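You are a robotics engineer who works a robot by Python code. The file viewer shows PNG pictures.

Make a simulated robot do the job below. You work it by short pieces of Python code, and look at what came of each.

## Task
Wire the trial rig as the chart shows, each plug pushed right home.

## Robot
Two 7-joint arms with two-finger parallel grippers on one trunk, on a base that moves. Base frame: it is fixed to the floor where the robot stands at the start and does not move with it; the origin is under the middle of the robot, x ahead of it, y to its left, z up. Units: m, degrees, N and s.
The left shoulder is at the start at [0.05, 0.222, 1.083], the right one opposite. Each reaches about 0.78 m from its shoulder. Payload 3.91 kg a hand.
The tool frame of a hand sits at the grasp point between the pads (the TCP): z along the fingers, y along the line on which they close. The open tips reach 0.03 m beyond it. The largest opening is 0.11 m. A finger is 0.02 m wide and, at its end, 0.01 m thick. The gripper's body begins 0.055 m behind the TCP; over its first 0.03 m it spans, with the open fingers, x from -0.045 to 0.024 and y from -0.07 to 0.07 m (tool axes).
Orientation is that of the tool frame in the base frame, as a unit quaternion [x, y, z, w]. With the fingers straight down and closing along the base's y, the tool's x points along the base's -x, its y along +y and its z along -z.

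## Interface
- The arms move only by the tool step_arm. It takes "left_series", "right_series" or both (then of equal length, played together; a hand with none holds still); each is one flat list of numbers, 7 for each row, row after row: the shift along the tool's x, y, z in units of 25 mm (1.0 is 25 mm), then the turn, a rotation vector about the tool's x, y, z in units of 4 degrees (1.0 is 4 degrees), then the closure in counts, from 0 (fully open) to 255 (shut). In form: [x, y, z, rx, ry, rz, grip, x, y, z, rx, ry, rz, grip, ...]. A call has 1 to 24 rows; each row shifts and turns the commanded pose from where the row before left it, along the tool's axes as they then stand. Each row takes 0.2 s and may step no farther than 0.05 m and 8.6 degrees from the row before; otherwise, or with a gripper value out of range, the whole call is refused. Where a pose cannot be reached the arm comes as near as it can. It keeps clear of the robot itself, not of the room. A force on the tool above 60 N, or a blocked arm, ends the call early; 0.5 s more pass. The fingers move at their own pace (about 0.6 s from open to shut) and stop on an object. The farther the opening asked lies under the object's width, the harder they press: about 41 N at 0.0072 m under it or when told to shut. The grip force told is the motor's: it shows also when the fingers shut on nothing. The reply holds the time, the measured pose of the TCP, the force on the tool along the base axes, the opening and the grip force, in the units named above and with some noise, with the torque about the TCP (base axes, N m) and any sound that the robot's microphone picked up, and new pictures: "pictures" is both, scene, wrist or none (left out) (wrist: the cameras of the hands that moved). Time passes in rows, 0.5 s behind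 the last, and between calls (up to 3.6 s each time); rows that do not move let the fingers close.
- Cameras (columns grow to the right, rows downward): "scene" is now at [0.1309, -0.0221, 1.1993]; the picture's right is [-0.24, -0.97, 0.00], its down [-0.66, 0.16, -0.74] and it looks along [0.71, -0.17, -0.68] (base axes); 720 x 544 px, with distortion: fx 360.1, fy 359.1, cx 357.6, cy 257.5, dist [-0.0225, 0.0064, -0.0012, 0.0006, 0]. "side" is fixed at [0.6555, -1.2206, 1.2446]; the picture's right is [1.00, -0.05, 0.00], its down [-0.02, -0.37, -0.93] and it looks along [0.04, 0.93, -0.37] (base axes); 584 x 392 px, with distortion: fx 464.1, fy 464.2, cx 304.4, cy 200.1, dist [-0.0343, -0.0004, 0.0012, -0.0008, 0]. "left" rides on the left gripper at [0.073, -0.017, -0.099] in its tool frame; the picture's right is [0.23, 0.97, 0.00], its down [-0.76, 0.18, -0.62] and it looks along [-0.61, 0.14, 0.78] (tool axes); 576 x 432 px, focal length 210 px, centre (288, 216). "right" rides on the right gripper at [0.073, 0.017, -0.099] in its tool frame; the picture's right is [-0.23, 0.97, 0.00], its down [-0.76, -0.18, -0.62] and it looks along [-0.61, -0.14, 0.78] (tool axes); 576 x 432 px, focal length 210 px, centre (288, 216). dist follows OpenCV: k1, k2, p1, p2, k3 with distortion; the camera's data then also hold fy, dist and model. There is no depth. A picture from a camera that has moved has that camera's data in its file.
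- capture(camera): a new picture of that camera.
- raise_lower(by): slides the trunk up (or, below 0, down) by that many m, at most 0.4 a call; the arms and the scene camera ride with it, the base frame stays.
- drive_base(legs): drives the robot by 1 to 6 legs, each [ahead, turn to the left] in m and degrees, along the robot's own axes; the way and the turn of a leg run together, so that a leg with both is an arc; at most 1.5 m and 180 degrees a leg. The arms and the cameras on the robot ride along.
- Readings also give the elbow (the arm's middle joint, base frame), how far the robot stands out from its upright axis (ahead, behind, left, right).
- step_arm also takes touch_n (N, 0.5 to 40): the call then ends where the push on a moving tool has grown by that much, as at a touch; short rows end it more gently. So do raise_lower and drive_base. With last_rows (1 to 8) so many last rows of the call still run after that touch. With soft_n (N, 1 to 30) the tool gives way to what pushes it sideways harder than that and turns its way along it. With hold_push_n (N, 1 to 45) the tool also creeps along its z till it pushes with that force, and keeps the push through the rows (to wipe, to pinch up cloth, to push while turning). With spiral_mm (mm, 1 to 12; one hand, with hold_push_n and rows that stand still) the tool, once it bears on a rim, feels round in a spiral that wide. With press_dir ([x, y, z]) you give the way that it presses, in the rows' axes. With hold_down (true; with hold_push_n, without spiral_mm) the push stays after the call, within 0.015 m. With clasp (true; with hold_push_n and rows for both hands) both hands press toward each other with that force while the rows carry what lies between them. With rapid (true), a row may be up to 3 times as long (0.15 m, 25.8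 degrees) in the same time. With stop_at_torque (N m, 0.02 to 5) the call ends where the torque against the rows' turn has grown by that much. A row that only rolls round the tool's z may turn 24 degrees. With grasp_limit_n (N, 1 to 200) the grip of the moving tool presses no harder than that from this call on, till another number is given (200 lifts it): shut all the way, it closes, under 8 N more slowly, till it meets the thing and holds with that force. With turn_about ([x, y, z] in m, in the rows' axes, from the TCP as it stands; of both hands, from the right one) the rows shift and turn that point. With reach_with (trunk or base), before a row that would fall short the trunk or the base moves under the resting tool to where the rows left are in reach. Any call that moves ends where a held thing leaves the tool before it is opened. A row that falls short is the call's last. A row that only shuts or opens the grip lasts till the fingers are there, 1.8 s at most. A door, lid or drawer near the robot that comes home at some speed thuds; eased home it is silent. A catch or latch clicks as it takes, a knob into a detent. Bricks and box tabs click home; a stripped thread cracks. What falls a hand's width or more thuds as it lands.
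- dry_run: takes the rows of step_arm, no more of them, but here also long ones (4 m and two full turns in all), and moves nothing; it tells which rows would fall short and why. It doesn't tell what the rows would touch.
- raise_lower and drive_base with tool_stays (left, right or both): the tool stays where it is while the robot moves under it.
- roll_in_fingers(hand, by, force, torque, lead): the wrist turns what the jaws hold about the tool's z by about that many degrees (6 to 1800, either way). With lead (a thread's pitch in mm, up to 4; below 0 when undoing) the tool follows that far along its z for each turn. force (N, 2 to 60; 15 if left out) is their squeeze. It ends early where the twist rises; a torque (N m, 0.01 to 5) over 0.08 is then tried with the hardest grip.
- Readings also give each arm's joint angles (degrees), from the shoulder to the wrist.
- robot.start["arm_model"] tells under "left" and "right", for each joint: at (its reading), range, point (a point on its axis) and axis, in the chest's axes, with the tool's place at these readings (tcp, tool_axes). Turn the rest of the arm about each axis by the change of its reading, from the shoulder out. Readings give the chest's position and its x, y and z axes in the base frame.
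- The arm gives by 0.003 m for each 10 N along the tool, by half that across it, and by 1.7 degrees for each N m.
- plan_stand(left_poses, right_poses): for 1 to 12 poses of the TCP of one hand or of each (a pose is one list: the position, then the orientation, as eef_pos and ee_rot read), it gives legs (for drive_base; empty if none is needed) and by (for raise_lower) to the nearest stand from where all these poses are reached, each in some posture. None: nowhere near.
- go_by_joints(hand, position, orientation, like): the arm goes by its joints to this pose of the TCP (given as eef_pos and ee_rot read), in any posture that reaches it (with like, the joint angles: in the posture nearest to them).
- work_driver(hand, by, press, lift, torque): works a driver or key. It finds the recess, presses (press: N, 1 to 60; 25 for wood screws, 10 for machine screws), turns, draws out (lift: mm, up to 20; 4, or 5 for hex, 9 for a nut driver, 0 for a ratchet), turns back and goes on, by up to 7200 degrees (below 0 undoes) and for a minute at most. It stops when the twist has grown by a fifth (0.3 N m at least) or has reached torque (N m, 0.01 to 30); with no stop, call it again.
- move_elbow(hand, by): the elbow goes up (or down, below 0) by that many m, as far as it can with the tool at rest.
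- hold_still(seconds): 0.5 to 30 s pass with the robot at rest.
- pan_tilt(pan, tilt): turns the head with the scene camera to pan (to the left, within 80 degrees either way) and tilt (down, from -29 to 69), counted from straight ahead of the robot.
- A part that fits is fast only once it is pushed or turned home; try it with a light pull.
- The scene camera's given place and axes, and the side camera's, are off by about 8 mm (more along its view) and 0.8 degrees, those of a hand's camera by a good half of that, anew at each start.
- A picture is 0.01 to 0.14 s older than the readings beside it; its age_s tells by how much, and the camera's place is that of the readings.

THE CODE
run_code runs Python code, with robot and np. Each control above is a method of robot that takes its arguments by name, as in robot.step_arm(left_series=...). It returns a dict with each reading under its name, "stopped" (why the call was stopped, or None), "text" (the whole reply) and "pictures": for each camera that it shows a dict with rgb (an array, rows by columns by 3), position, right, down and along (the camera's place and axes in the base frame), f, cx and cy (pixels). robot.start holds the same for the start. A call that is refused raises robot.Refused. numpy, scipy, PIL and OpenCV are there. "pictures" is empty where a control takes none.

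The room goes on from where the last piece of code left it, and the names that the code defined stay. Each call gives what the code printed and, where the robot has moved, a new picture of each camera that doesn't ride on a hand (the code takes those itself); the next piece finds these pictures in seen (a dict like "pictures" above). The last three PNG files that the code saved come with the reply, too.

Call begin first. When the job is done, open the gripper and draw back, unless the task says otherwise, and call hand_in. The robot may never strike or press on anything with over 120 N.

Request:
begin()

```text
The code runs in /workdir/runs/start0.
t: 0.0
left_eef_pos: [0.403, -0.0363, 1.1281]
left_ee_rot: [0.0, 1.0, -0.001, 0.0]
left_wrist_force: [0.0, 0.8, 0.6]
left_moment: [-0.02, 0.0, 0.01]
left_opening: 0.1102
left_grasp_force: 0.1
left_joint angles: [117.1, 3.8, -80.2, 72.6, -66.4, 107.9, -105.0]
left_elbow: [0.3141, 0.2227, 1.2207]
right_eef_pos: [0.3072, -0.3515, 1.1731]
right_ee_rot: [0.001, 1.0, 0.0, 0.0]
right_wrist_force: [-0.1, -0.4, 1.0]
right_moment: [0.0, 0.02, 0.0]
right_opening: 0.1098
right_grasp_force: 0.0
right_joint angles: [-1.9, 121.2, 36.1, 101.6, -49.6, 111.3, -149.6]
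right_elbow: [0.071, -0.4722, 1.2495]
trunk travel left (down, up): [-0.325, 0.157]
robot x, y, heading: [0.0006, -0.0004, -0.0]
stands out: [0.447, 0.293, 0.293, 0.543]
chest position: [0.001, 0.0007, 1.0827]
chest axes: [[1.0, 0.0, 0.0], [0.0, 1.0, 0.0], [0.0, 0.0, 1.0]]
head pan, tilt: [-13.7, 42.7]
at 0 s; pictures: scene, side
```

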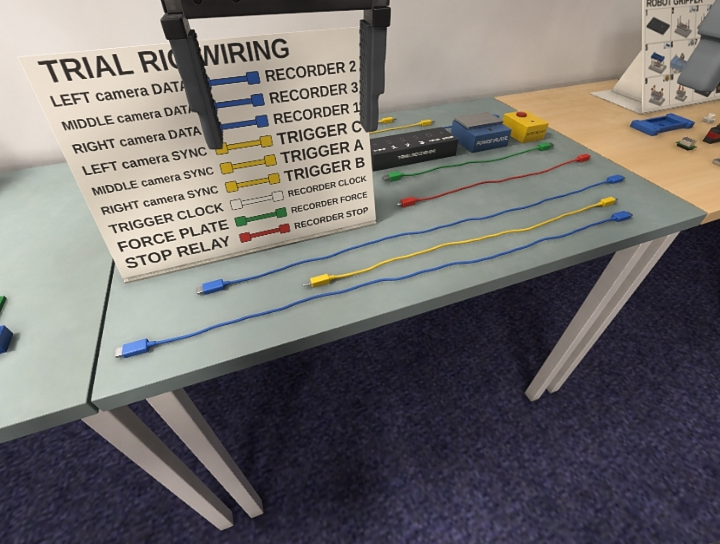

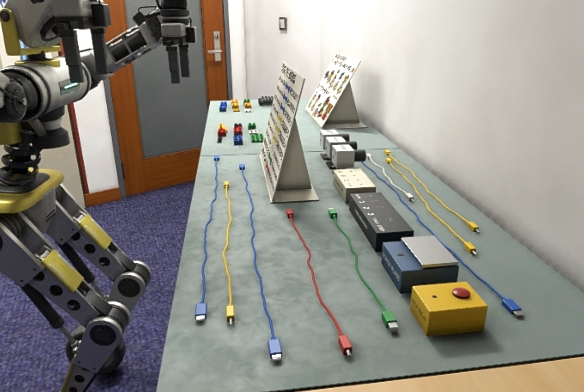

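```python
import numpy as np, cv2, os
from PIL import Image
print(robot.start.keys())
print(robot.start['arm_model'])
def save(img, name, scale=1, crop=None):
    a = img['rgb'] if isinstance(img, dict) else img
    if crop is not None:
        x0,y0,x1,y1 = crop
        a = a[y0:y1, x0:x1]
    im = Image.fromarray(a)
    if scale!=1:
        im = im.resize((int(im.width*scale), int(im.height*scale)), Image.LANCZOS)
    im.save(name)
p = robot.start['pictures']
for k,v in p.items():
    print(k, {kk:vv for kk,vv in v.items() if kk!='rgb'})
save(p['scene'], 'a.png', 2)
save(p['side'], 'b.png', 3, (150,40,584,392))
print(os.getcwd())
```

```text
dict_keys(['stopped', 'text', 't', 'left_eef_pos', 'left_ee_rot', 'left_wrist_force', 'left_moment', 'left_opening', 'left_grasp_force', 'left_joint angles', 'left_elbow', 'right_eef_pos', 'right_ee_rot', 'right_wrist_force', 'right_moment', 'right_opening', 'right_grasp_force', 'right_joint angles', 'right_elbow', 'trunk travel left (down, up)', 'robot x, y, heading', 'stands out', 'chest position', 'chest axes', 'head pan, tilt', 'pictures', 'arm_model'])
{'left': {'at': [117.13, 3.8, -80.24, 72.64, -66.44, 107.94, -105.01], 'range': [[-66.0, 170.0], [-23.0, 147.0], [-147.0, 147.0], [2.0, 144.0], [-164.0, 164.0], [-115.0, 115.0], [-172.0, 172.0]], 'point': [[0.05, 0.1578, 0.0], [0.05, 0.2222, 0.0], [0.1293, 0.2282, 0.0406], [0.3139, 0.2223, 0.139], [0.3537, 0.1448, 0.175], [0.402, -0.0352, 0.2354], [0.402, -0.0352, 0.1804]], 'axis': [[0.0, -1.0, 0.0], [-0.4559, 0.0, 0.89], [-0.888, -0.0663, -0.4549], [0.4594, -0.1691, -0.872], [-0.2468, 0.9188, -0.3082], [0.9658, 0.2594, 0.0001], [-0.0001, 0.0002, 1.0]], 'slides': [False, False, False, False, False, False, False], 'tcp': [0.4021, -0.0352, 0.0454], 'tool_axes': [[-1.0, -0.0004, -0.0001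], [-0.0004, 1.0, -0.0002], [0.0001, -0.0002, -1.0]]}, 'right': {'at': [-1.86, 121.24, 36.12, 101.64, -49.62, 111.31, -149.63], 'range': [[-66.0, 170.0], [-23.0, 147.0], [-147.0, 147.0], [2.0, 144.0], [-164.0, 164.0], [-115.0, 115.0], [-172.0, 172.0]], 'point': [[0.05, -0.1578, 0.0], [0.05, -0.2222, 0.0], [0.0515, -0.2986, 0.0463], [0.0715, -0.4706, 0.1638], [0.1492, -0.4426, 0.2094], [0.3065, -0.3501, 0.2805], [0.3065, -0.3502, 0.2255]], 'axis': [[0.0, -1.0, 0.0], [-0.9995, 0.0, 0.0325], [0.0169, -0.855, 0.5184], [-0.5667, 0.419, 0.7094], [0.8034, 0.472, 0.363], [-0.5063, 0.8623, -0.0006], [0.0, -0.0007, -1.0]], 'slides': [False, False, False, False, False, False, False], 'tcp': [0.3065, -0.3503, 0.0905], 'tool_axes': [[-1.0, -0.0008, 0.0], [-0.0008, 1.0, -0.0007], [0.0, -0.0007, -1.0]]}}
scene {'position': array([ 0.1309, -0.0221,  1.1993]), 'right': array([-0.2361, -0.9717,  0.    ]), 'down': array([-0.6585,  0.16  , -0.7354]), 'along': array([ 0.7146, -0.1736, -0.6776]), 'f': 360.1, 'cx': 357.6, 'cy': 257.5, 'fy': 359.1, 'dist': array([-0.0225,  0.0064, -0.0012,  0.0006,  0.    ]), 'model': 'radial', 'age_s': 0.081}
right {'position': array([ 0.2334, -0.3334,  1.2718]), 'right': array([ 0.2249,  0.9743, -0.    ]), 'down': array([ 0.763 , -0.1761,  0.6218]), 'along': array([ 0.6059, -0.1399, -0.7832]), 'f': 210.4, 'cx': 288.0, 'cy': 216.0, 'age_s': 0.069}
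left {'position': array([ 0.3289, -0.0519,  1.2276]), 'right': array([-2.286e-01,  9.735e-01,  1.000e-04]), 'down': array([0.7616, 0.1788, 0.6229]), 'along': array([ 0.6064,  0.1425, -0.7822]), 'f': 210.4, 'cx': 288.0, 'cy': 216.0, 'age_s': 0.081}
side {'position': array([ 0.6555, -1.2206,  1.2446]), 'right': array([ 0.999 , -0.0451,  0.    ]), 'down': array([-0.0169, -0.3739, -0.9273]), 'along': array([ 0.0418,  0.9264, -0.3743]), 'f': 464.1, 'cx': 304.4, 'cy': 200.1, 'fy': 464.2, 'dist': array([-0.0343, -0.0004,  0.0012, -0.0008,  0.    ]), 'model': 'radial', 'age_s': 0.093}
/workdir/runs/start0
at 0 s; pictures: a.png, b.png
```

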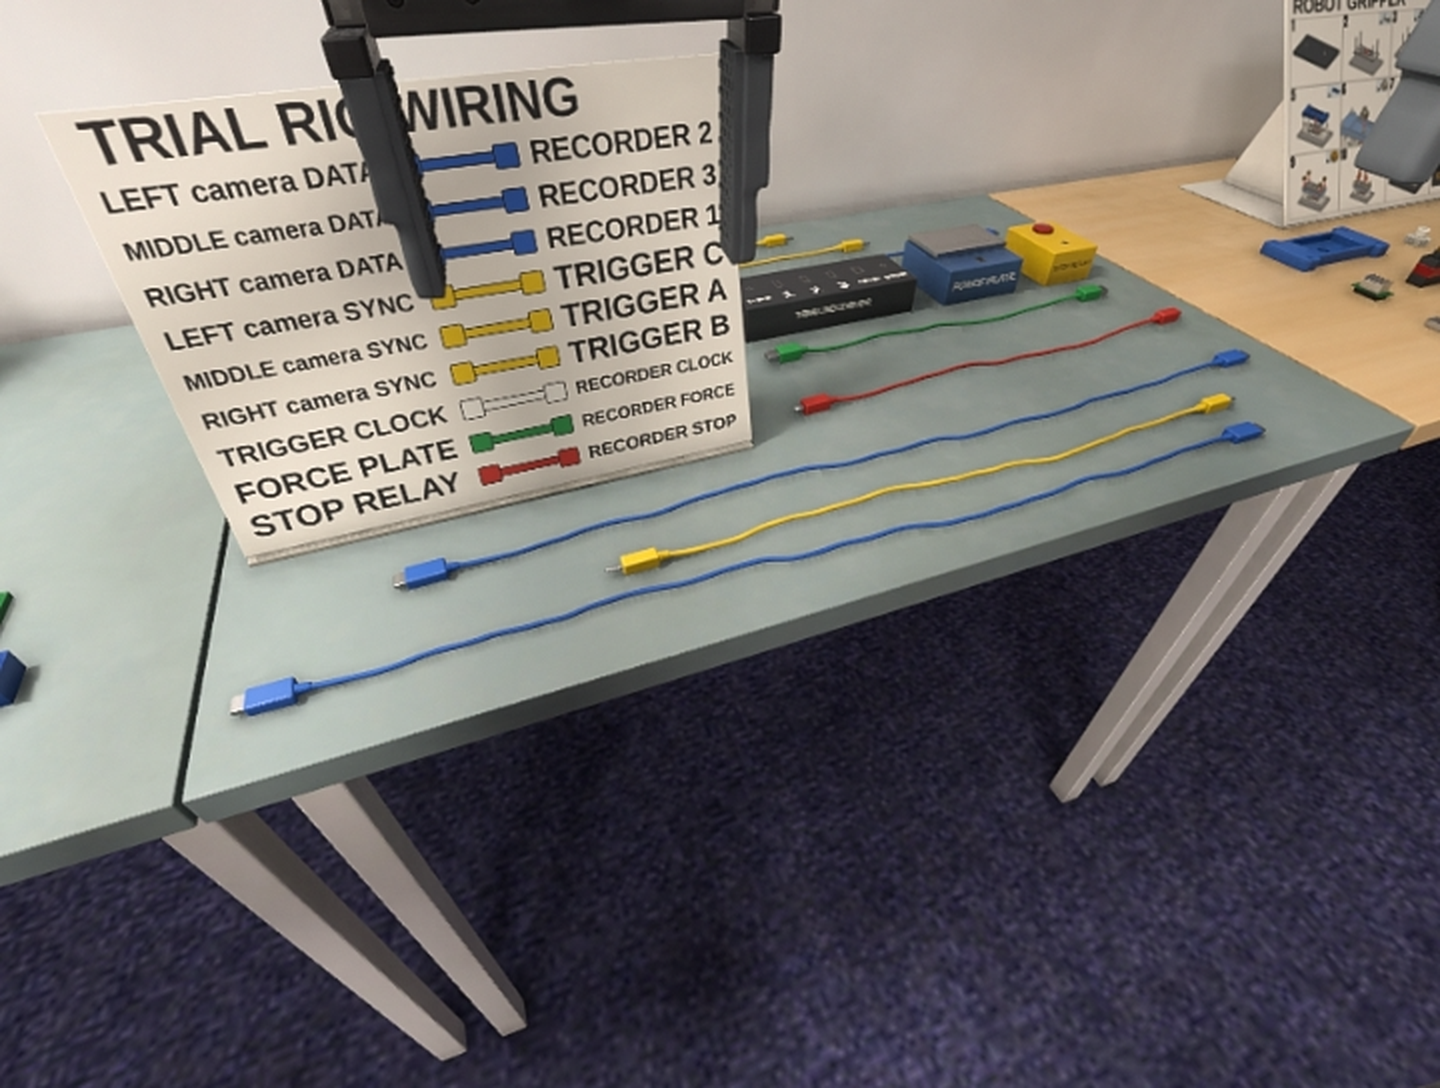

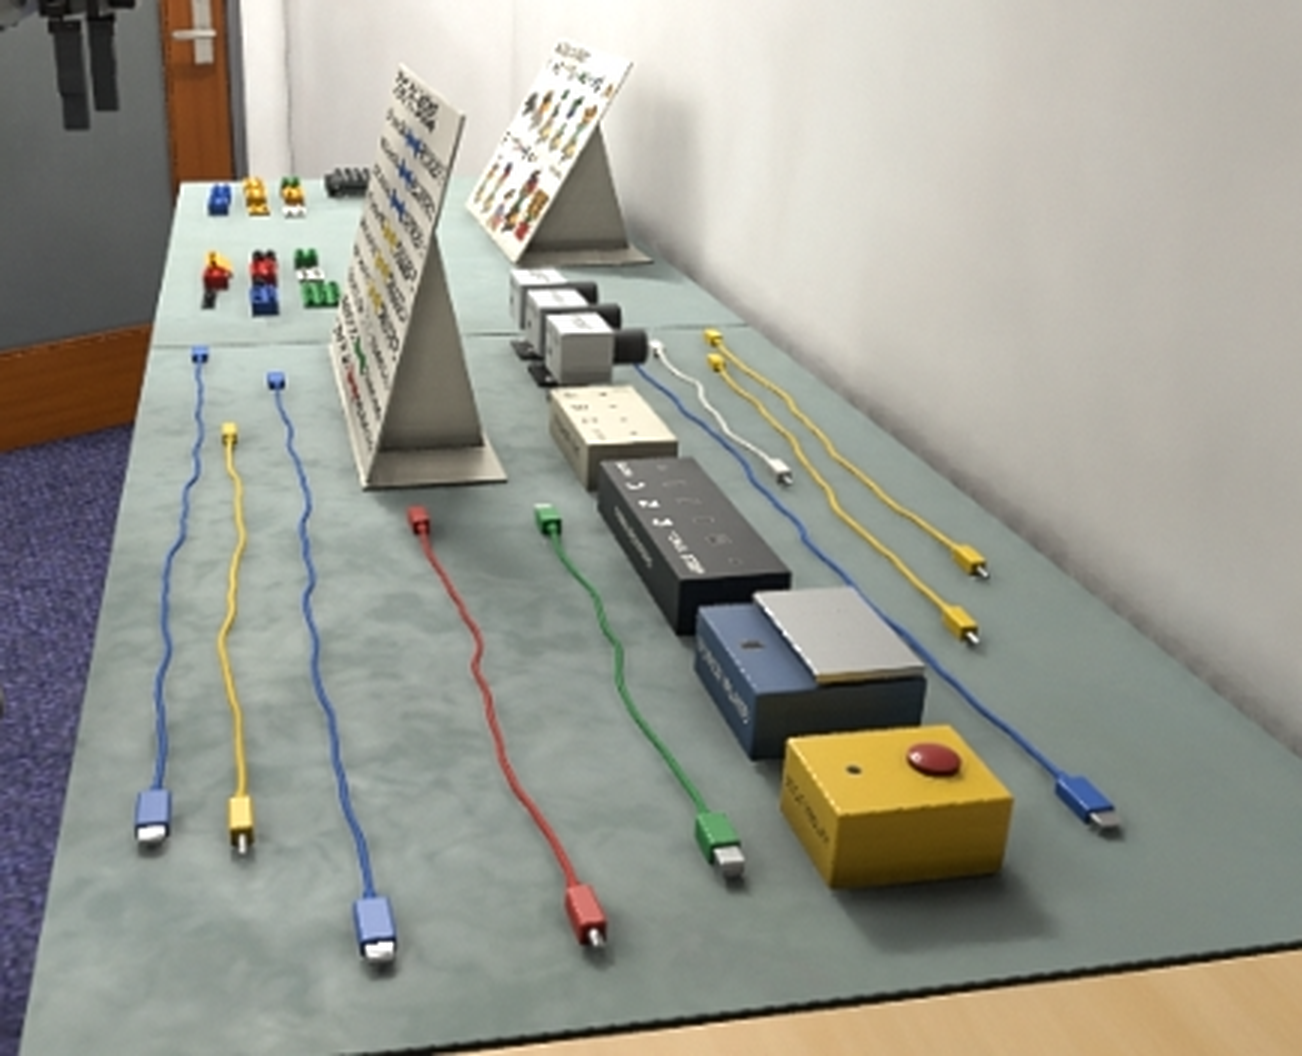

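```python
from scipy.spatial.transform import Rotation as Rot
def camK(c):
    return np.array([[c['f'],0,c['cx']],[0,c.get('fy',c['f']),c['cy']],[0,0,1.]])
def camD(c):
    return np.array(c.get('dist',np.zeros(5)),float)
def camR(c):
    R=np.array([c['right'],c['down'],c['along']],float)
    u,s,vt=np.linalg.svd(R); return u@vt
def ray(c,uv):
    p=cv2.undistortPoints(np.array([[uv]],float),camK(c),camD(c))[0,0]
    d=camR(c).T@np.array([p[0],p[1],1.]); return np.array(c['position'],float), d/np.linalg.norm(d)
def onz(c,uv,z):
    o,d=ray(c,uv); return o+d*(z-o[2])/d[2]
def proj(c,P):
    P=np.atleast_2d(np.array(P,float))
    Q=(P-c['position'])@camR(c).T
    uv,_=cv2.projectPoints(Q,np.zeros(3),np.zeros(3),camK(c),camD(c))
    return uv[:,0]
def tri(obs):
    A=np.zeros((3,3));b=np.zeros(3);rs=[]
    for c,uv in obs:
        o,d=ray(c,uv);M=np.eye(3)-np.outer(d,d);A+=M;b+=M@o;rs.append((o,M))
    P=np.linalg.solve(A,b)
    return P,[float(np.linalg.norm(M@(P-o))) for o,M in rs]
np.set_printoptions(precision=4,suppress=True,linewidth=150)
S0=p['scene'];D0=p['side']
def sd(x,y): return (150+x/3,40+y/3)
def sc(x,y): return (x/2,y/2)
pairs={'blue1 R':(sc(1243,432),sd(153,808)),'yel1 R':(sc(1216,404),sd(241,815)),'blue2 R':(sc(1231,358),sd(375,920)),'red R':(sc(1166,316),sd(586,907)),'green R':(sc(1089,293),sd(717,835)),
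'blue1 L':(sc(270,695),sd(200,353)),'yel1 L':(sc(641,561),sd(229,433)),'blue2 L':(sc(424,574),sd(276,380)),'red L':(sc(817,404),sd(419,519)),'green L':(sc(791,352),sd(548,519)),
'button':(sc(1043,229),sd(934,757)),'stop sock':(sc(1064,242),sd(853,770)),'chart top R':(sc(722,55),sd(463,112)),'chart top L':(sc(37,114),sd(402,64)),'chart bot R':(sc(753,445),sd(364,487))}
for k,(a,b) in pairs.items():
    print(k,*tri([(S0,a),(D0,b)]))
save(p['left'],'a.png',2);save(p['right'],'b.png',2)
```

```text
blue1 R [ 0.5244 -0.6081  0.818 ] [0.0027643258759351853, 0.0027643258759353626]
yel1 R [ 0.5696 -0.6171  0.8181] [0.001528522854787455, 0.0015285228547872837]
blue2 R [ 0.6399 -0.6982  0.816 ] [0.0020633348523940026, 0.00206333485239388]
red R [ 0.7372 -0.6952  0.8162] [0.0005351186591863647, 0.000535118659186346]
green R [ 0.8095 -0.6447  0.8165] [0.00029386217675544143, 0.0002938621767555585]
blue1 L [0.4406 0.1886 0.8205] [0.004246489823079092, 0.004246489823078936]
yel1 L [ 0.4986 -0.0544  0.8204] [0.002645501606895313, 0.002645501606895398]
blue2 L [0.527  0.1011 0.8178] [0.004031931698179161, 0.004031931698179446]
red L [ 0.6639 -0.2491  0.8186] [0.00277258590760177, 0.002772585907601518]
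green L [ 0.7618 -0.2553  0.8189] [0.0031472590141213984, 0.0031472590141213494]
button [ 0.9181 -0.6385  0.8539] [0.0014270493092422866, 0.0014270493092419885]
stop sock [ 0.8764 -0.6424  0.8517] [8.535008714715078e-05, 8.53500871473224e-05]
chart top R [ 0.7015 -0.1643  1.1048] [0.007799992218957402, 0.0077999922189571375]
chart top L [0.6585 0.2461 1.1021] [0.007334618389967109, 0.007334618389966748]
chart bot R [ 0.6206 -0.1742  0.8153] [0.002619809426772542, 0.002619809426772333]
at 0 s; pictures: a.png, b.png
```

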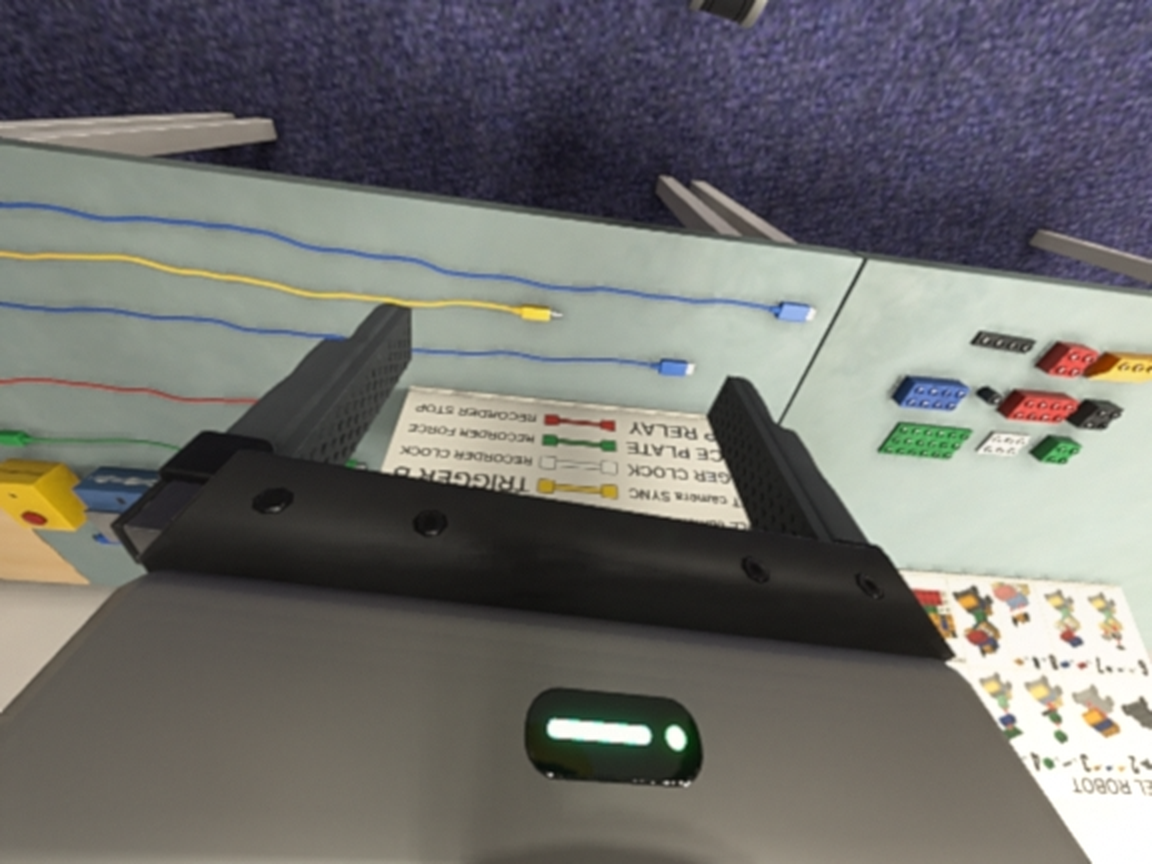

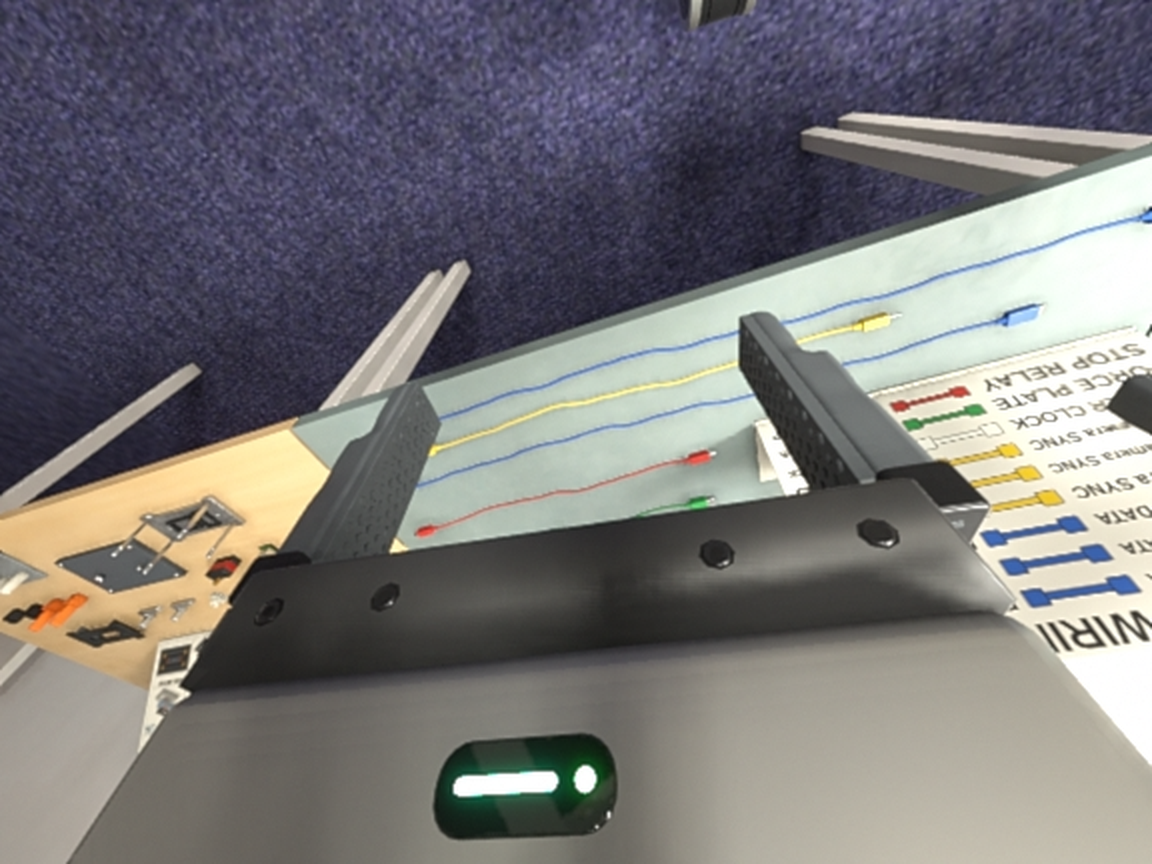

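```python
for k,(uv,z) in {'blue3 R':(sd(1085,795),.817),'yel2 R':(sd(961,621),.817),'yel3 R':(sd(968,558),.817),'white R':(sd(779,470),.817),'white L':(sd(655,347),.817),'yel2 L':(sd(716,363),.817),'yel3 L':(sd(713,339),.817),
 'stand back R':(sd(506,480),.812),'trig FL':(sd(553,390),.85),'trig FR':(sd(594,443),.85),'trig BR':(sd(676,440),.85),'rec FL':(sd(601,462),.85),'rec FR':(sd(683,580),.85),'rec BR':(sd(790,573),.85),
 'camR bot':(sd(560,383),.815),'table FR':(sd(30,1000),.812),'table FL':(sd(152,348),.812),'table BL':(sd(750,324),.812),'table B':(sd(1300,765),.812)}.items():
    print(k,onz(D0,uv,z))
for k,uv in {'FL':sc(184,803),'FR':sc(1413,428),'BR':sc(993,192)}.items(): print(k,onz(S0,uv,.812))
save(D0,'a.png',8,(300,115,400,205))
save(D0,'b.png',3,(0,0,260,392))

AM=robot.start['arm_model']
def fk_chain(hand,q):
    m=AM[hand]; R=np.eye(3); t=np.zeros(3); pts=[];axs=[]
    for i in range(7):
        P=np.array(m['point'][i]);a=np.array(m['axis'][i]);a=a/np.linalg.norm(a)
        Pw=R@P+t; aw=R@a; pts.append(Pw);axs.append(aw)
        Ri=Rot.from_rotvec(aw*np.radians(q[i]-m['at'][i])).as_matrix()
        R=Ri@R; t=Ri@(t-Pw)+Pw
    return R@np.array(m['tcp'])+t, R@np.array(m['tool_axes']).T, np.array(pts), np.array(axs)
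print(fk_chain('left',[0,0,0,0,0,0,0]))
print(fk_chain('right',[0,0,0,0,0,0,0]))
```

```text
blue3 R [ 1.0122 -0.621   0.817 ]
yel2 R [ 1.02   -0.4242  0.817 ]
yel3 R [ 1.0619 -0.3285  0.817 ]
white R [ 0.9687 -0.151   0.817 ]
white L [0.9271 0.2119 0.817 ]
yel2 L [0.9805 0.1514 0.817 ]
yel3 L [0.9963 0.24   0.817 ]
stand back R [ 0.7394 -0.1508  0.812 ]
trig FL [ 0.7904 -0.0301  0.85  ]
trig FR [ 0.8093 -0.1679  0.85  ]
trig BR [ 0.8772 -0.1639  0.85  ]
rec FL [ 0.8091 -0.2105  0.85  ]
rec FR [ 0.8332 -0.4215  0.85  ]
rec BR [ 0.905  -0.4145  0.85  ]
camR bot [0.8117 0.0974 0.815 ]
table FR [ 0.4895 -0.7415  0.812 ]
table FL [0.3828 0.25   0.812 ]
table BL [1.0563 0.3168 0.812 ]
table B [ 1.1506 -0.593   0.812 ]
FL [0.3777 0.2234 0.812 ]
FR [ 0.5015 -0.778   0.812 ]
BR [ 1.1633 -0.7204  0.812 ]
(array([ 0.05  ,  0.2225, -0.7756]), array([[-1.    ,  0.0001, -0.0002],
       [ 0.0001,  1.    ,  0.0002],
       [ 0.0002,  0.0002, -1.    ]]), array([[ 0.05  ,  0.1578,  0.    ],
       [ 0.05  ,  0.2222,  0.    ],
       [ 0.05  ,  0.2223, -0.0893],
       [ 0.07  ,  0.2223, -0.2976],
       [ 0.05  ,  0.2223, -0.3897],
       [ 0.0499,  0.2224, -0.5856],
       [ 0.0499,  0.2224, -0.6406]]), array([[ 0.    , -1.    ,  0.    ],
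       [ 1.    ,  0.    , -0.0001],
       [ 0.0001, -0.    ,  1.    ],
       [-0.    , -1.    , -0.0001],
       [ 0.0002, -0.0001,  1.    ],
       [-0.    , -1.    , -0.0001],
       [ 0.0002, -0.0002,  1.    ]]))
(array([ 0.05  , -0.2223, -0.7757]), array([[-1.    ,  0.    , -0.0001],
       [ 0.    ,  1.    , -0.0001],
       [ 0.0001, -0.0001, -1.    ]]), array([[ 0.05  , -0.1578,  0.    ],
       [ 0.05  , -0.2222,  0.    ],
       [ 0.05  , -0.2222, -0.0893],
       [ 0.07  , -0.2222, -0.2977],
       [ 0.0499, -0.2222, -0.3898],
       [ 0.0499, -0.2223, -0.5857],
       [ 0.05  , -0.2223, -0.6407]]), array([[ 0.    , -1.    ,  0.    ],
       [-1.    ,  0.    ,  0.    ],
       [ 0.    , -0.    , -1.    ],
       [ 0.    , -1.    ,  0.0001],
       [ 0.    , -0.0001, -1.    ],
       [ 0.    , -1.    ,  0.0001],
       [-0.0001, -0.0001, -1.    ]]))
at 0 s; pictures: a.png, b.png
```

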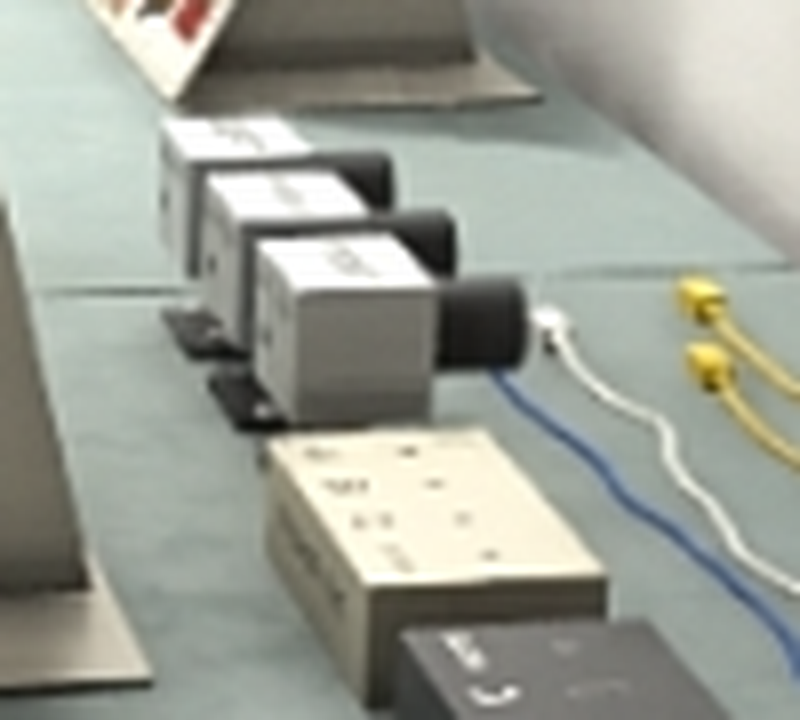

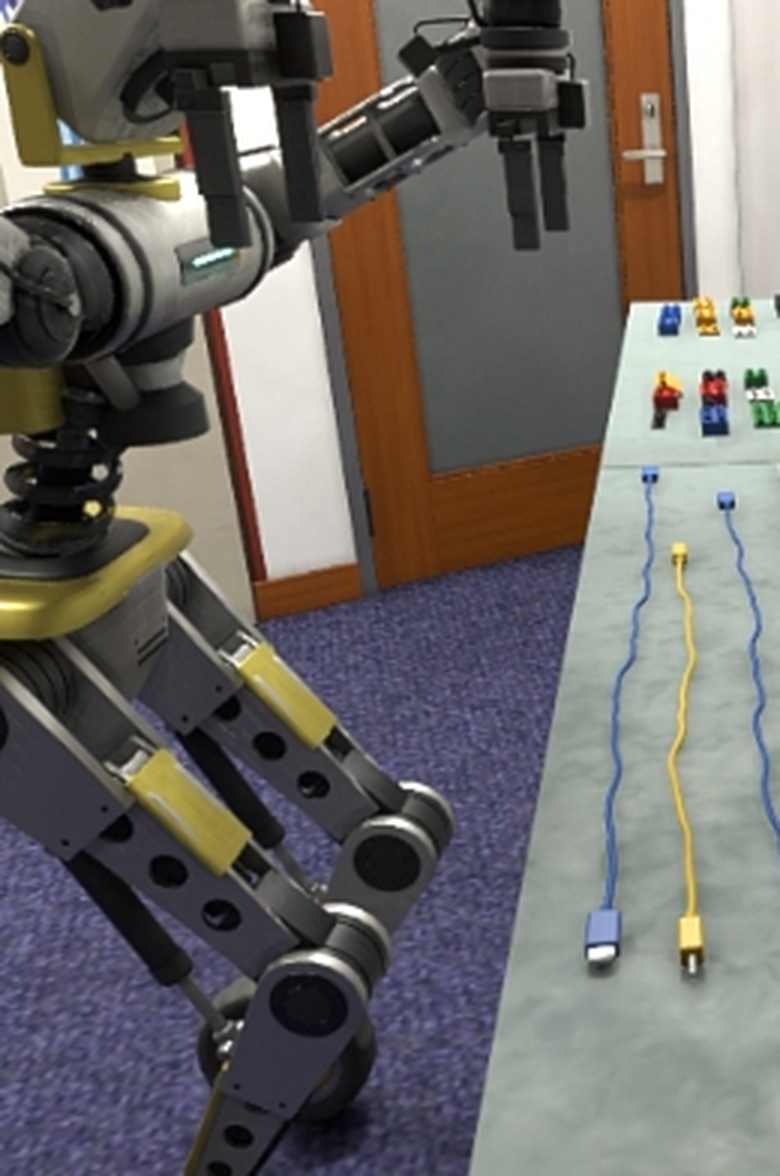

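```python
ST={'r':robot.start}
GR={'left':0,'right':0}
def upd(r):
    if 'left_eef_pos' in r or 'right_eef_pos' in r:
        d=dict(ST['r']); d.update(r); ST['r']=d
    return r
def pose(h):
    r=ST['r']; return np.array(r[h+'_eef_pos'],float), Rot.from_quat(r[h+'_ee_rot']).as_matrix()
r=upd(robot.raise_lower(by=0.15))
print(r['text'])
print({k:v for k,v in r.items() if k not in('text','pictures')})
c=robot.capture(camera='left'); print(c.keys()); print(c['text'])
```

```text
t: 2.4
left_eef_pos: [0.4028, -0.0348, 1.2777]
left_ee_rot: [-0.001, 1.0, -0.001, 0.0]
left_wrist_force: [-0.2, -0.1, 0.4]
left_moment: [-0.01, -0.01, -0.01]
left_opening: 0.1102
left_grasp_force: 0.0
left_joint angles: [117.1, 3.9, -80.2, 72.8, -66.5, 107.9, -104.9]
left_elbow: [0.315, 0.2244, 1.3723]
right_eef_pos: [0.3068, -0.3498, 1.3224]
right_ee_rot: [0.001, 1.0, 0.0, 0.0]
right_wrist_force: [-0.1, -0.8, 0.2]
right_moment: [-0.01, -0.01, 0.0]
right_opening: 0.1098
right_grasp_force: 0.0
right_joint angles: [-1.7, 121.2, 35.9, 101.8, -49.6, 111.2, -149.6]
right_elbow: [0.0704, -0.4699, 1.3959]
trunk travel left (down, up): [-0.475, 0.007]
robot x, y, heading: [0.0006, -0.0004, -0.0]
stands out: [0.447, 0.293, 0.293, 0.543]
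chest position: [-0.0005, -0.0002, 1.2322]
chest axes: [[1.0, 0.0, -0.0002], [0.0, 1.0, 0.0001], [0.0002, -0.0001, 1.0]]
head pan, tilt: [-13.7, 42.7]
{'stopped': None, 't': 2.4, 'left_eef_pos': [0.4028, -0.0348, 1.2777], 'left_ee_rot': [-0.001, 1.0, -0.001, 0.0], 'left_wrist_force': [-0.2, -0.1, 0.4], 'left_moment': [-0.01, -0.01, -0.01], 'left_opening': 0.1102, 'left_grasp_force': 0.0, 'left_joint angles': [117.1, 3.9, -80.2, 72.8, -66.5, 107.9, -104.9], 'left_elbow': [0.315, 0.2244, 1.3723], 'right_eef_pos': [0.3068, -0.3498, 1.3224], 'right_ee_rot': [0.001, 1.0, 0.0, 0.0], 'right_wrist_force': [-0.1, -0.8, 0.2], 'right_moment': [-0.01, -0.01, 0.0], 'right_opening': 0.1098, 'right_grasp_force': 0.0, 'right_joint angles': [-1.7, 121.2, 35.9, 101.8, -49.6, 111.2, -149.6], 'right_elbow': [0.0704, -0.4699, 1.3959], 'trunk travel left (down, up)': [-0.475, 0.007], 'robot x, y, heading': [0.0006, -0.0004, -0.0], 'stands out': [0.447, 0.293, 0.293, 0.543], 'chest position': [-0.0005, -0.0002, 1.2322], 'chest axes': [[1.0, 0.0, -0.0002], [0.0, 1.0, 0.0001], [0.0002, -0.0001, 1.0]], 'head pan, tilt': [-13.7, 42.7]}
dict_keys(['stopped', 'text', 'taken', 'pictures'])
taken
at 2 s; pictures: scene, side
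```

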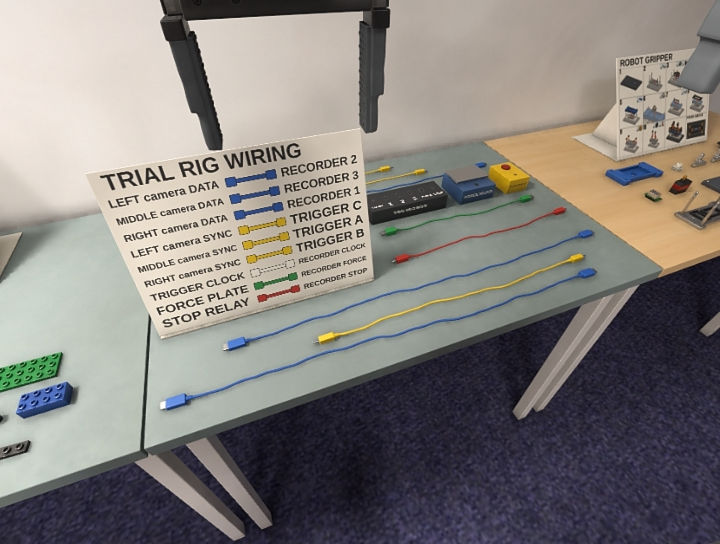

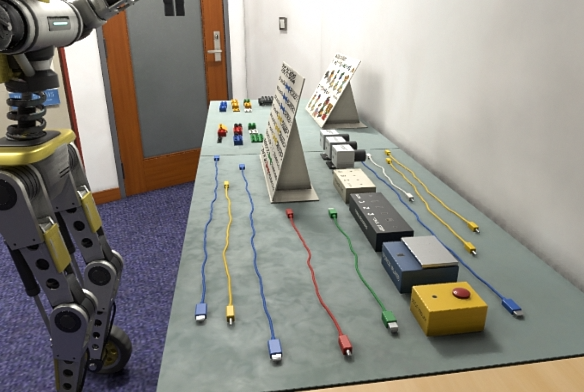

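```python
S1=seen['scene'];D1=seen['side']
save(S1,'a.png',4,(70,115,390,350))
def ony(c,uv,y):
    o,d=ray(c,uv); return o+d*(y-o[1])/d[1]
for k,uv,y in [('hip front',(75,135),0.1),('hip front',(58,150),-0.1),('knee R',(88,300),-0.15),('knee L',(123,272),0.15),('wheel L',(133,345),0.2),('thigh',(103,210),0.12),('chest',(82,20),0.0)]:
    print(k,ony(D1,uv,y))
save(D1,'b.png',3,(0,0,260,392))
```

```text
hip front [0.0574 0.1    0.9246]
hip front [ 0.0998 -0.1     0.9362]
knee R [ 0.1228 -0.15    0.534 ]
knee L [0.1092 0.15   0.4425]
wheel L [0.0796 0.2    0.0997]
thigh [0.0918 0.12   0.6816]
chest [0.1691 0.     1.2345]
at 2 s; pictures: a.png, b.png
```

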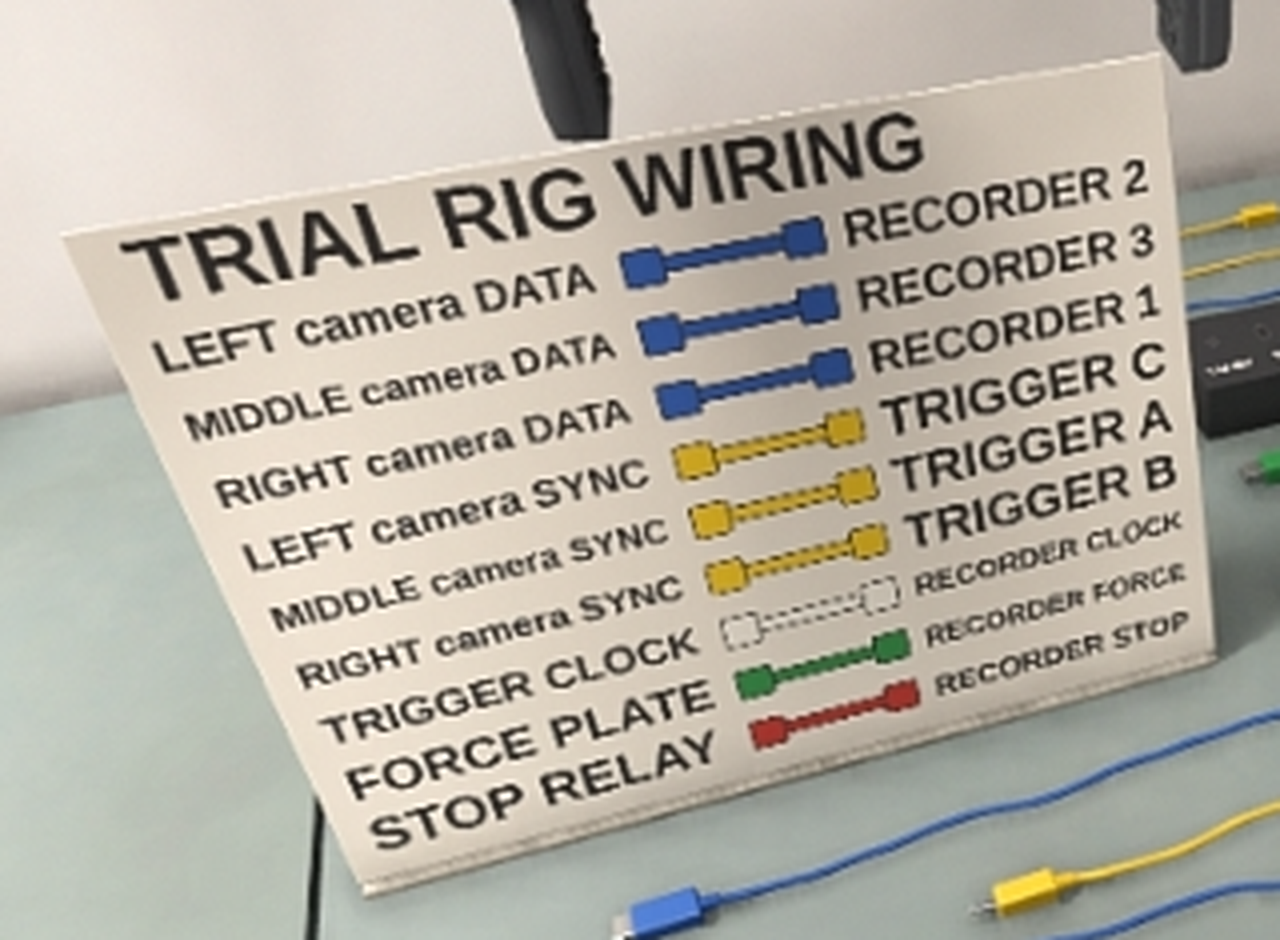

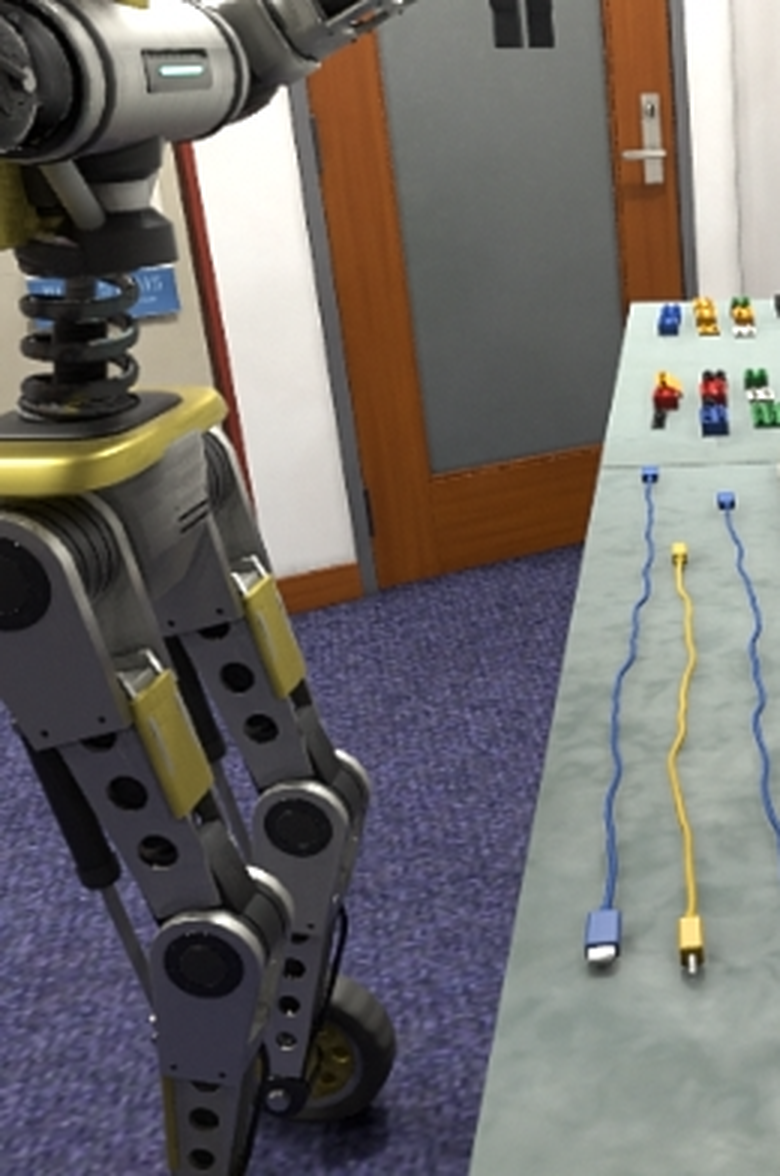

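```python
TH=np.radians(6.5)
TW=Rot.from_euler('z',TH).as_matrix()   # table axes in base frame
def W(u,v,z): return TW@np.array([u,v,z],float)
def T(P): return np.array(P,float)@TW
def base():
    x,y,h=ST['r']['robot x, y, heading']; return T([x,y,0])[:2], h-6.5
r=upd(robot.drive_base(legs=[[0,-83.5],[0.2,0],[0,90]]))
print(r['stopped'],base())
r=upd(robot.drive_base(legs=[[0.2,0]]))
print(r['stopped'],base());print(r['text'])
```

```text
None (array([-0.0025, -0.2023]), 0.7000000000000002)
None (array([ 0.1945, -0.2055]), 0.2999999999999998)
t: 13.5
left_eef_pos: [0.6218, -0.1685, 1.2782]
left_ee_rot: [-0.057, 0.998, 0.001, 0.0]
left_wrist_force: [0.0, -0.9, -0.9]
left_moment: [0.02, 0.04, -0.03]
left_opening: 0.1102
left_grasp_force: 0.1
left_joint angles: [117.1, 3.9, -80.2, 72.8, -66.5, 108.0, -105.0]
left_elbow: [0.5071, 0.0761, 1.3686]
right_eef_pos: [0.5645, -0.4927, 1.3242]
right_ee_rot: [-0.057, 0.998, 0.0, 0.0]
right_wrist_force: [-0.2, -0.4, -0.1]
right_moment: [0.0, 0.02, -0.01]
right_opening: 0.1098
right_grasp_force: 0.0
right_joint angles: [-1.7, 121.4, 35.9, 101.6, -49.5, 111.2, -149.7]
right_elbow: [0.3433, -0.6368, 1.3971]
trunk travel left (down, up): [-0.475, 0.008]
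robot x, y, heading: [0.2165, -0.1822, 6.8]
stands out: [0.447, 0.293, 0.293, 0.543]
chest position: [0.2187, -0.1803, 1.2324]
chest axes: [[0.9934, 0.1149, -0.0003], [-0.1149, 0.9934, 0.0], [0.0003, 0.0, 1.0]]
head pan, tilt: [-13.7, 42.7]
at 14 s; pictures: scene, side
```

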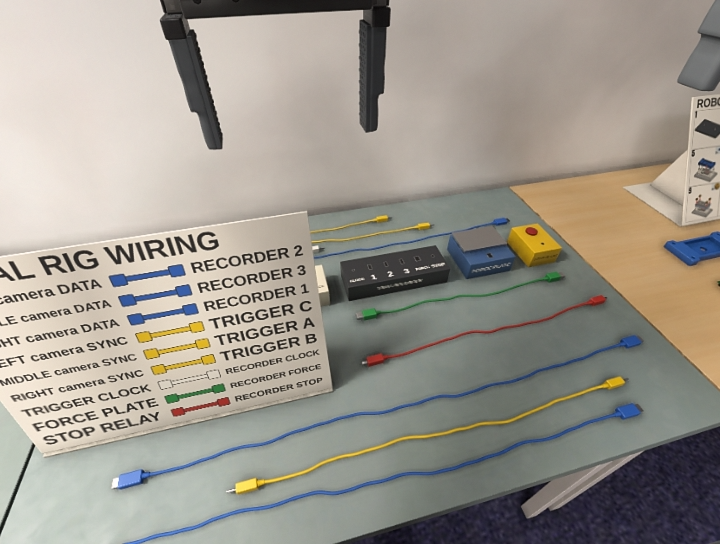

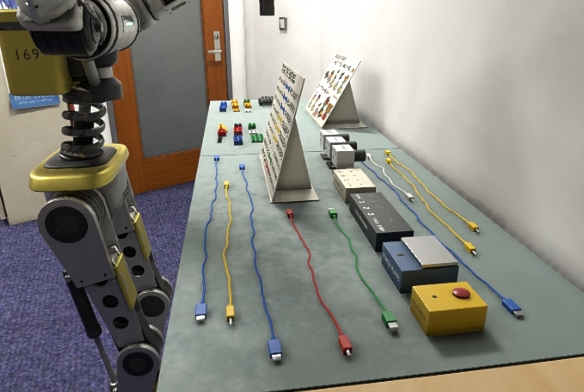

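```python
import warnings; warnings.filterwarnings('ignore')
LIM=np.array(AM['left']['range']); R0=np.diag([-1.,1,-1])
def rx(a): return Rot.from_euler('x',a,degrees=True).as_matrix()
def ry(a): return Rot.from_euler('y',a,degrees=True).as_matrix()
def rz(a): return Rot.from_euler('z',a,degrees=True).as_matrix()
def unit(v): v=np.array(v,float); return v/np.linalg.norm(v)
def tpose(h):
    P,R=pose(h); return T(P), TW.T@R
def chest():
    r=ST['r']; return T(r['chest position']), TW.T@np.array(r['chest axes'],float)
def chest_at(u,v,z,hd=0): return np.array([u,v,z],float), rz(hd)
EV=np.array([0.02,0,-0.2976]); FV=np.array([-0.02,0,-0.288])
_q4=np.linspace(8,144,1400); _d4=np.array([np.linalg.norm(EV+ry(-a)@FV) for a in _q4])
def ik_all(h,P,R,ch=None,n=72):
    cp,cR=ch if ch is not None else chest()
    s=1 if h=='left' else -1
    Pc=cR.T@(np.array(P)-cp); Rc=cR.T@R
    S=np.array([0.05,s*0.2222,0]); w=Pc-0.19*Rc[:,2]-S; d=np.linalg.norm(w)
    if d>_d4[0] or d<_d4[-1]: return []
    q4=np.interp(-d,-_d4,_q4); wl=EV+ry(-q4)@FV
    Ra=Rot.align_vectors([w/d],[wl/d])[0]
    Ru=Rot.from_rotvec(np.outer(np.linspace(0,2*np.pi,n,endpoint=False),w/d))*Ra
    e=Ru.as_euler('YXZ',degrees=True)
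    Rw=(Ru*Rot.from_matrix(ry(-q4))).inv()*Rot.from_matrix(Rc@R0)
    f=Rw.as_euler('ZYZ',degrees=True)
    wrap=lambda a:(a+180)%360-180
    el=(Ru.apply(EV)+S)@cR.T+cp
    out=[]
    for ee in (e,np.c_[wrap(e[:,0]+180),wrap(180-e[:,1]),wrap(e[:,2]+180)]):
        for ff in (f,np.c_[wrap(f[:,0]+180),-f[:,1],wrap(f[:,2]+180)]):
            q=np.c_[-ee[:,0],s*ee[:,1],s*ee[:,2],np.full(n,q4),s*ff[:,0],-ff[:,1],s*ff[:,2]]
            m=np.minimum(q-LIM[:,0],LIM[:,1]-q).min(1)
            for i in np.where(m>0)[0]: out.append((q[i],el[i],m[i]))
    return out
def joints(h): return np.array(ST['r'][h+'_joint angles'],float)
for h in('left','right'):
    so=ik_all(h,*tpose(h),n=360); q=joints(h)
    b=min(so,key=lambda s:np.abs(s[0]-q).max()); print(q,b,T(ST['r'][h+'_elbow']))
def frame(z,x):
    z=unit(z); x=np.array(x,float); x=unit(x-z*(x@z)); return np.c_[x,np.cross(z,x),z]
def quatW(R): return Rot.from_matrix(TW@R).as_quat().tolist()
def rows_for(P0,R0_,wps,grip,step=0.03,ang=6.0):
    rows=[];P=P0.copy();R=R0_.copy()
    for (P1,R1) in wps:
        P1=np.array(P1,float); R1=R if R1 is None else R1
        rv=Rot.from_matrix(R.T@R1).as_rotvec()
        n=max(1,int(np.ceil(np.linalg.norm(P1-P)/step-1e-9)),int(np.ceil(np.degrees(np.linalg.norm(rv))/ang-1e-9)))
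        dP=(P1-P)/n; dR=Rot.from_rotvec(rv/n).as_matrix()
        for i in range(n):
            rows.append(list(R.T@dP/0.025)+list(np.degrees(rv/n)/4)+[grip])
            P=P+dP;R=R@dR
    return rows
def flat(rows): return [float(x) for r in rows for x in r]
def status(h):
    r=ST['r'];P,R=tpose(h)
    return f"{h} P={P} z={R[:,2]} x={R[:,0]} F={T(r[h+'_wrist_force']).round(1)} open={r[h+'_opening']} gf={r[h+'_grasp_force']} q={joints(h).round(0)} el={T(r[h+'_elbow']).round(3)}"
def extra(r):
    keys=('t:','left_','right_','trunk travel','robot x','stands out','chest ','head pan')
    return [l for l in r['text'].split('\n') if l and not l.startswith(keys)]
def dry(h,wps):
    rows=rows_for(*tpose(h),wps,GR[h],step=0.08,ang=15)
    return robot.dry_run(**{h+'_series':flat(rows[:24])})['text']
def tcam(c):
    d=dict(c)
    for k in('position','right','down','along'): d[k]=T(c[k])
    return d
def cap(n):
    c=tcam(robot.capture(camera=n)['pictures'][n])
    if n in('left','right'): c['tool']=tpose(n)
    c['name']=n
    return c
# look poses
Rl=frame([0.5,0,-0.866],[1,0,0])
for h,P in (('right',[0.74,-0.40,1.0]),('left',[0.78,0.08,1.2])):
  for R in (Rl,frame([0,0,-1],[-1,0,0]),frame([0,0,-1],[1,0,0])):
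    so=ik_all(h,P,R)
    print(h,len(so),[ (s[0].round(0),s[1].round(2)) for s in sorted(so,key=lambda s:-s[2])[:2]])
```

```text
[ 117.1    3.9  -80.2   72.8  -66.5  108.  -105. ] (array([110.9166,  19.3708, -71.8549,  87.0204, -69.6527, 114.9766, -91.4664]), array([0.5732, 0.0196, 1.3408]), np.float64(0.023360380048814022)) [0.5125 0.0182 1.3686]
[  -1.7  121.4   35.9  101.6  -49.5  111.2 -149.7] (array([ -18.3726,  138.037 ,   43.4624,   91.833 ,  -43.5666,  100.6789, -160.3155]), array([ 0.2366, -0.6351,  1.4466]), np.float64(8.962954145478875)) [ 0.269  -0.6716  1.3971]
right 53 [(array([  88.,   25.,  -99.,   86.,   63.,  -61., -123.]), array([ 0.44, -0.6 ,  1.22])), (array([  84.,   25.,  -94.,   86.,   61.,  -64., -125.]), array([ 0.44, -0.6 ,  1.2 ]))]
right 62 [(array([  90.,    8., -100.,   50.,   96.,  -82.,   29.]), array([ 0.48, -0.52,  1.23])), (array([ 88.,   8., -95.,  50.,  92., -84.,  29.]), array([ 0.48, -0.52,  1.22]))]
right 57 [(array([  90.,    8., -100.,   50.,  -84.,   82.,   29.]), array([ 0.48, -0.52,  1.23])), (array([ 88.,   8., -95.,  50., -88.,  84.,  29.]), array([ 0.48, -0.52,  1.22]))]
left 92 [(array([ 119.,   70., -102.,   97.,  -97.,   81.,   39.]), array([0.46, 0.24, 1.29])), (array([ 130.,   69., -115.,   97.,  -94.,   78.,   39.]), array([0.45, 0.24, 1.3 ]))]
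left 78 [(array([ 128.,   -5.,  125.,   65., -138.,  -84.,  -32.]), array([ 0.53, -0.06,  1.41])), (array([128.,  -5., 125.,  65.,  42.,  84., 148.]), array([ 0.53, -0.06,  1.41]))]
left 78 [(array([ 128.,   -5.,  125.,   65., -138.,  -84.,  148.]), array([ 0.53, -0.06,  1.41])), (array([128.,  -5., 125.,  65.,  42.,  84., -32.]), array([ 0.53, -0.06,  1.41]))]
at 14 s; pictures: none, as the robot has not moved
```

```python
def chest():
    r=ST['r']; return T(r['chest position']), TW.T@np.array(r['chest axes'],float).T
for h in('left','right'):
    so=ik_all(h,*tpose(h),n=360); q=joints(h)
    b=min(so,key=lambda s:np.abs(s[0]-q).max()); print(q,b,T(ST['r'][h+'_elbow']))
for h,P in (('right',[0.74,-0.40,1.0]),('left',[0.78,0.08,1.2])):
  for R in (Rl,frame([0,0,-1],[-1,0,0]),frame([0,0,-1],[1,0,0])):
    so=ik_all(h,P,R)
    print(h,len(so),[ (s[0].round(0),s[1].round(2)) for s in sorted(so,key=lambda s:-s[2])[:3]])
print(tpose('left'),tpose('right'))
```

```text
[ 117.1    3.9  -80.2   72.8  -66.5  108.  -105. ] (array([ 117.2567,    3.8505,  -80.3071,   72.6706,  -66.3437,  108.0377, -105.1092]), array([0.5101, 0.0192, 1.3719]), np.float64(6.962346505488156)) [0.5125 0.0182 1.3686]
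[  -1.7  121.4   35.9  101.6  -49.5  111.2 -149.7] (array([  -1.6791,  121.8443,   35.589 ,  101.2004,  -49.3057,  111.0204, -149.977 ]), array([ 0.2689, -0.6727,  1.3987]), np.float64(3.97957738055149)) [ 0.269  -0.6716  1.3971]
right 56 [(array([  90.,   45., -103.,  101.,   60.,  -63., -114.]), array([ 0.47, -0.62,  1.23])), (array([  85.,   46.,  -96.,  101.,   58.,  -66., -116.]), array([ 0.47, -0.62,  1.21])), (array([  79.,   46.,  -89.,  101.,   55.,  -69., -119.]), array([ 0.47, -0.62,  1.19]))]
right 44 [(array([  94.,   32., -106.,   73.,   98.,  -78.,   40.]), array([ 0.51, -0.57,  1.25])), (array([  98.,   31., -112.,   73.,  102.,  -75.,   39.]), array([ 0.51, -0.56,  1.26])), (array([  91.,   32., -100.,   73.,   94.,  -81.,   40.]), array([ 0.51, -0.57,  1.23]))]
right 44 [(array([  94.,   32., -106.,   73.,  -82.,   78.,   40.]), array([ 0.51, -0.57,  1.25])), (array([  98.,   31., -112.,   73.,  -78.,   75.,   39.]), array([ 0.51, -0.56,  1.26])), (array([  91.,   32., -100.,   73.,  -86.,   81.,   40.]), array([ 0.51, -0.57,  1.23]))]
left 70 [(array([ 116.,   48., -105.,   84.,  -91.,   73.,   36.]), array([0.44, 0.23, 1.32])), (array([112.,  49., -97.,  84., -94.,  76.,  36.]), array([0.44, 0.23, 1.31])), (array([107.,  49., -90.,  84., -98.,  79.,  36.]), array([0.45, 0.23, 1.29]))]
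left 65 [(array([ 118.,   24., -124.,   43.,  123.,  -95.,   12.]), array([0.5 , 0.13, 1.35])), (array([ 116.,   25., -118.,   43.,  118.,  -97.,   13.]), array([0.5 , 0.13, 1.35])), (array([ 120.,   23., -129.,   43.,  127.,  -94.,   11.]), array([0.5 , 0.12, 1.36]))]
left 65 [(array([ 118.,   24., -124.,   43.,  -57.,   95.,   12.]), array([0.5 , 0.13, 1.35])), (array([ 116.,   25., -118.,   43.,  -62.,   97.,   13.]), array([0.5 , 0.13, 1.35])), (array([ 120.,   23., -129.,   43.,  -53.,   94.,   11.]), array([0.5 , 0.12, 1.36]))]
(array([ 0.5987, -0.2378,  1.2782]), array([[-1.    , -0.0007,  0.0001],
       [-0.0007,  1.    ,  0.002 ],
       [-0.0001,  0.002 , -1.    ]])) (array([ 0.5051, -0.5534,  1.3242]), array([[-1.    , -0.0007,  0.    ],
       [-0.0007,  1.    ,  0.    ],
       [ 0.    ,  0.    , -1.    ]]))
at 14 s; pictures: none, as the robot has not moved
```

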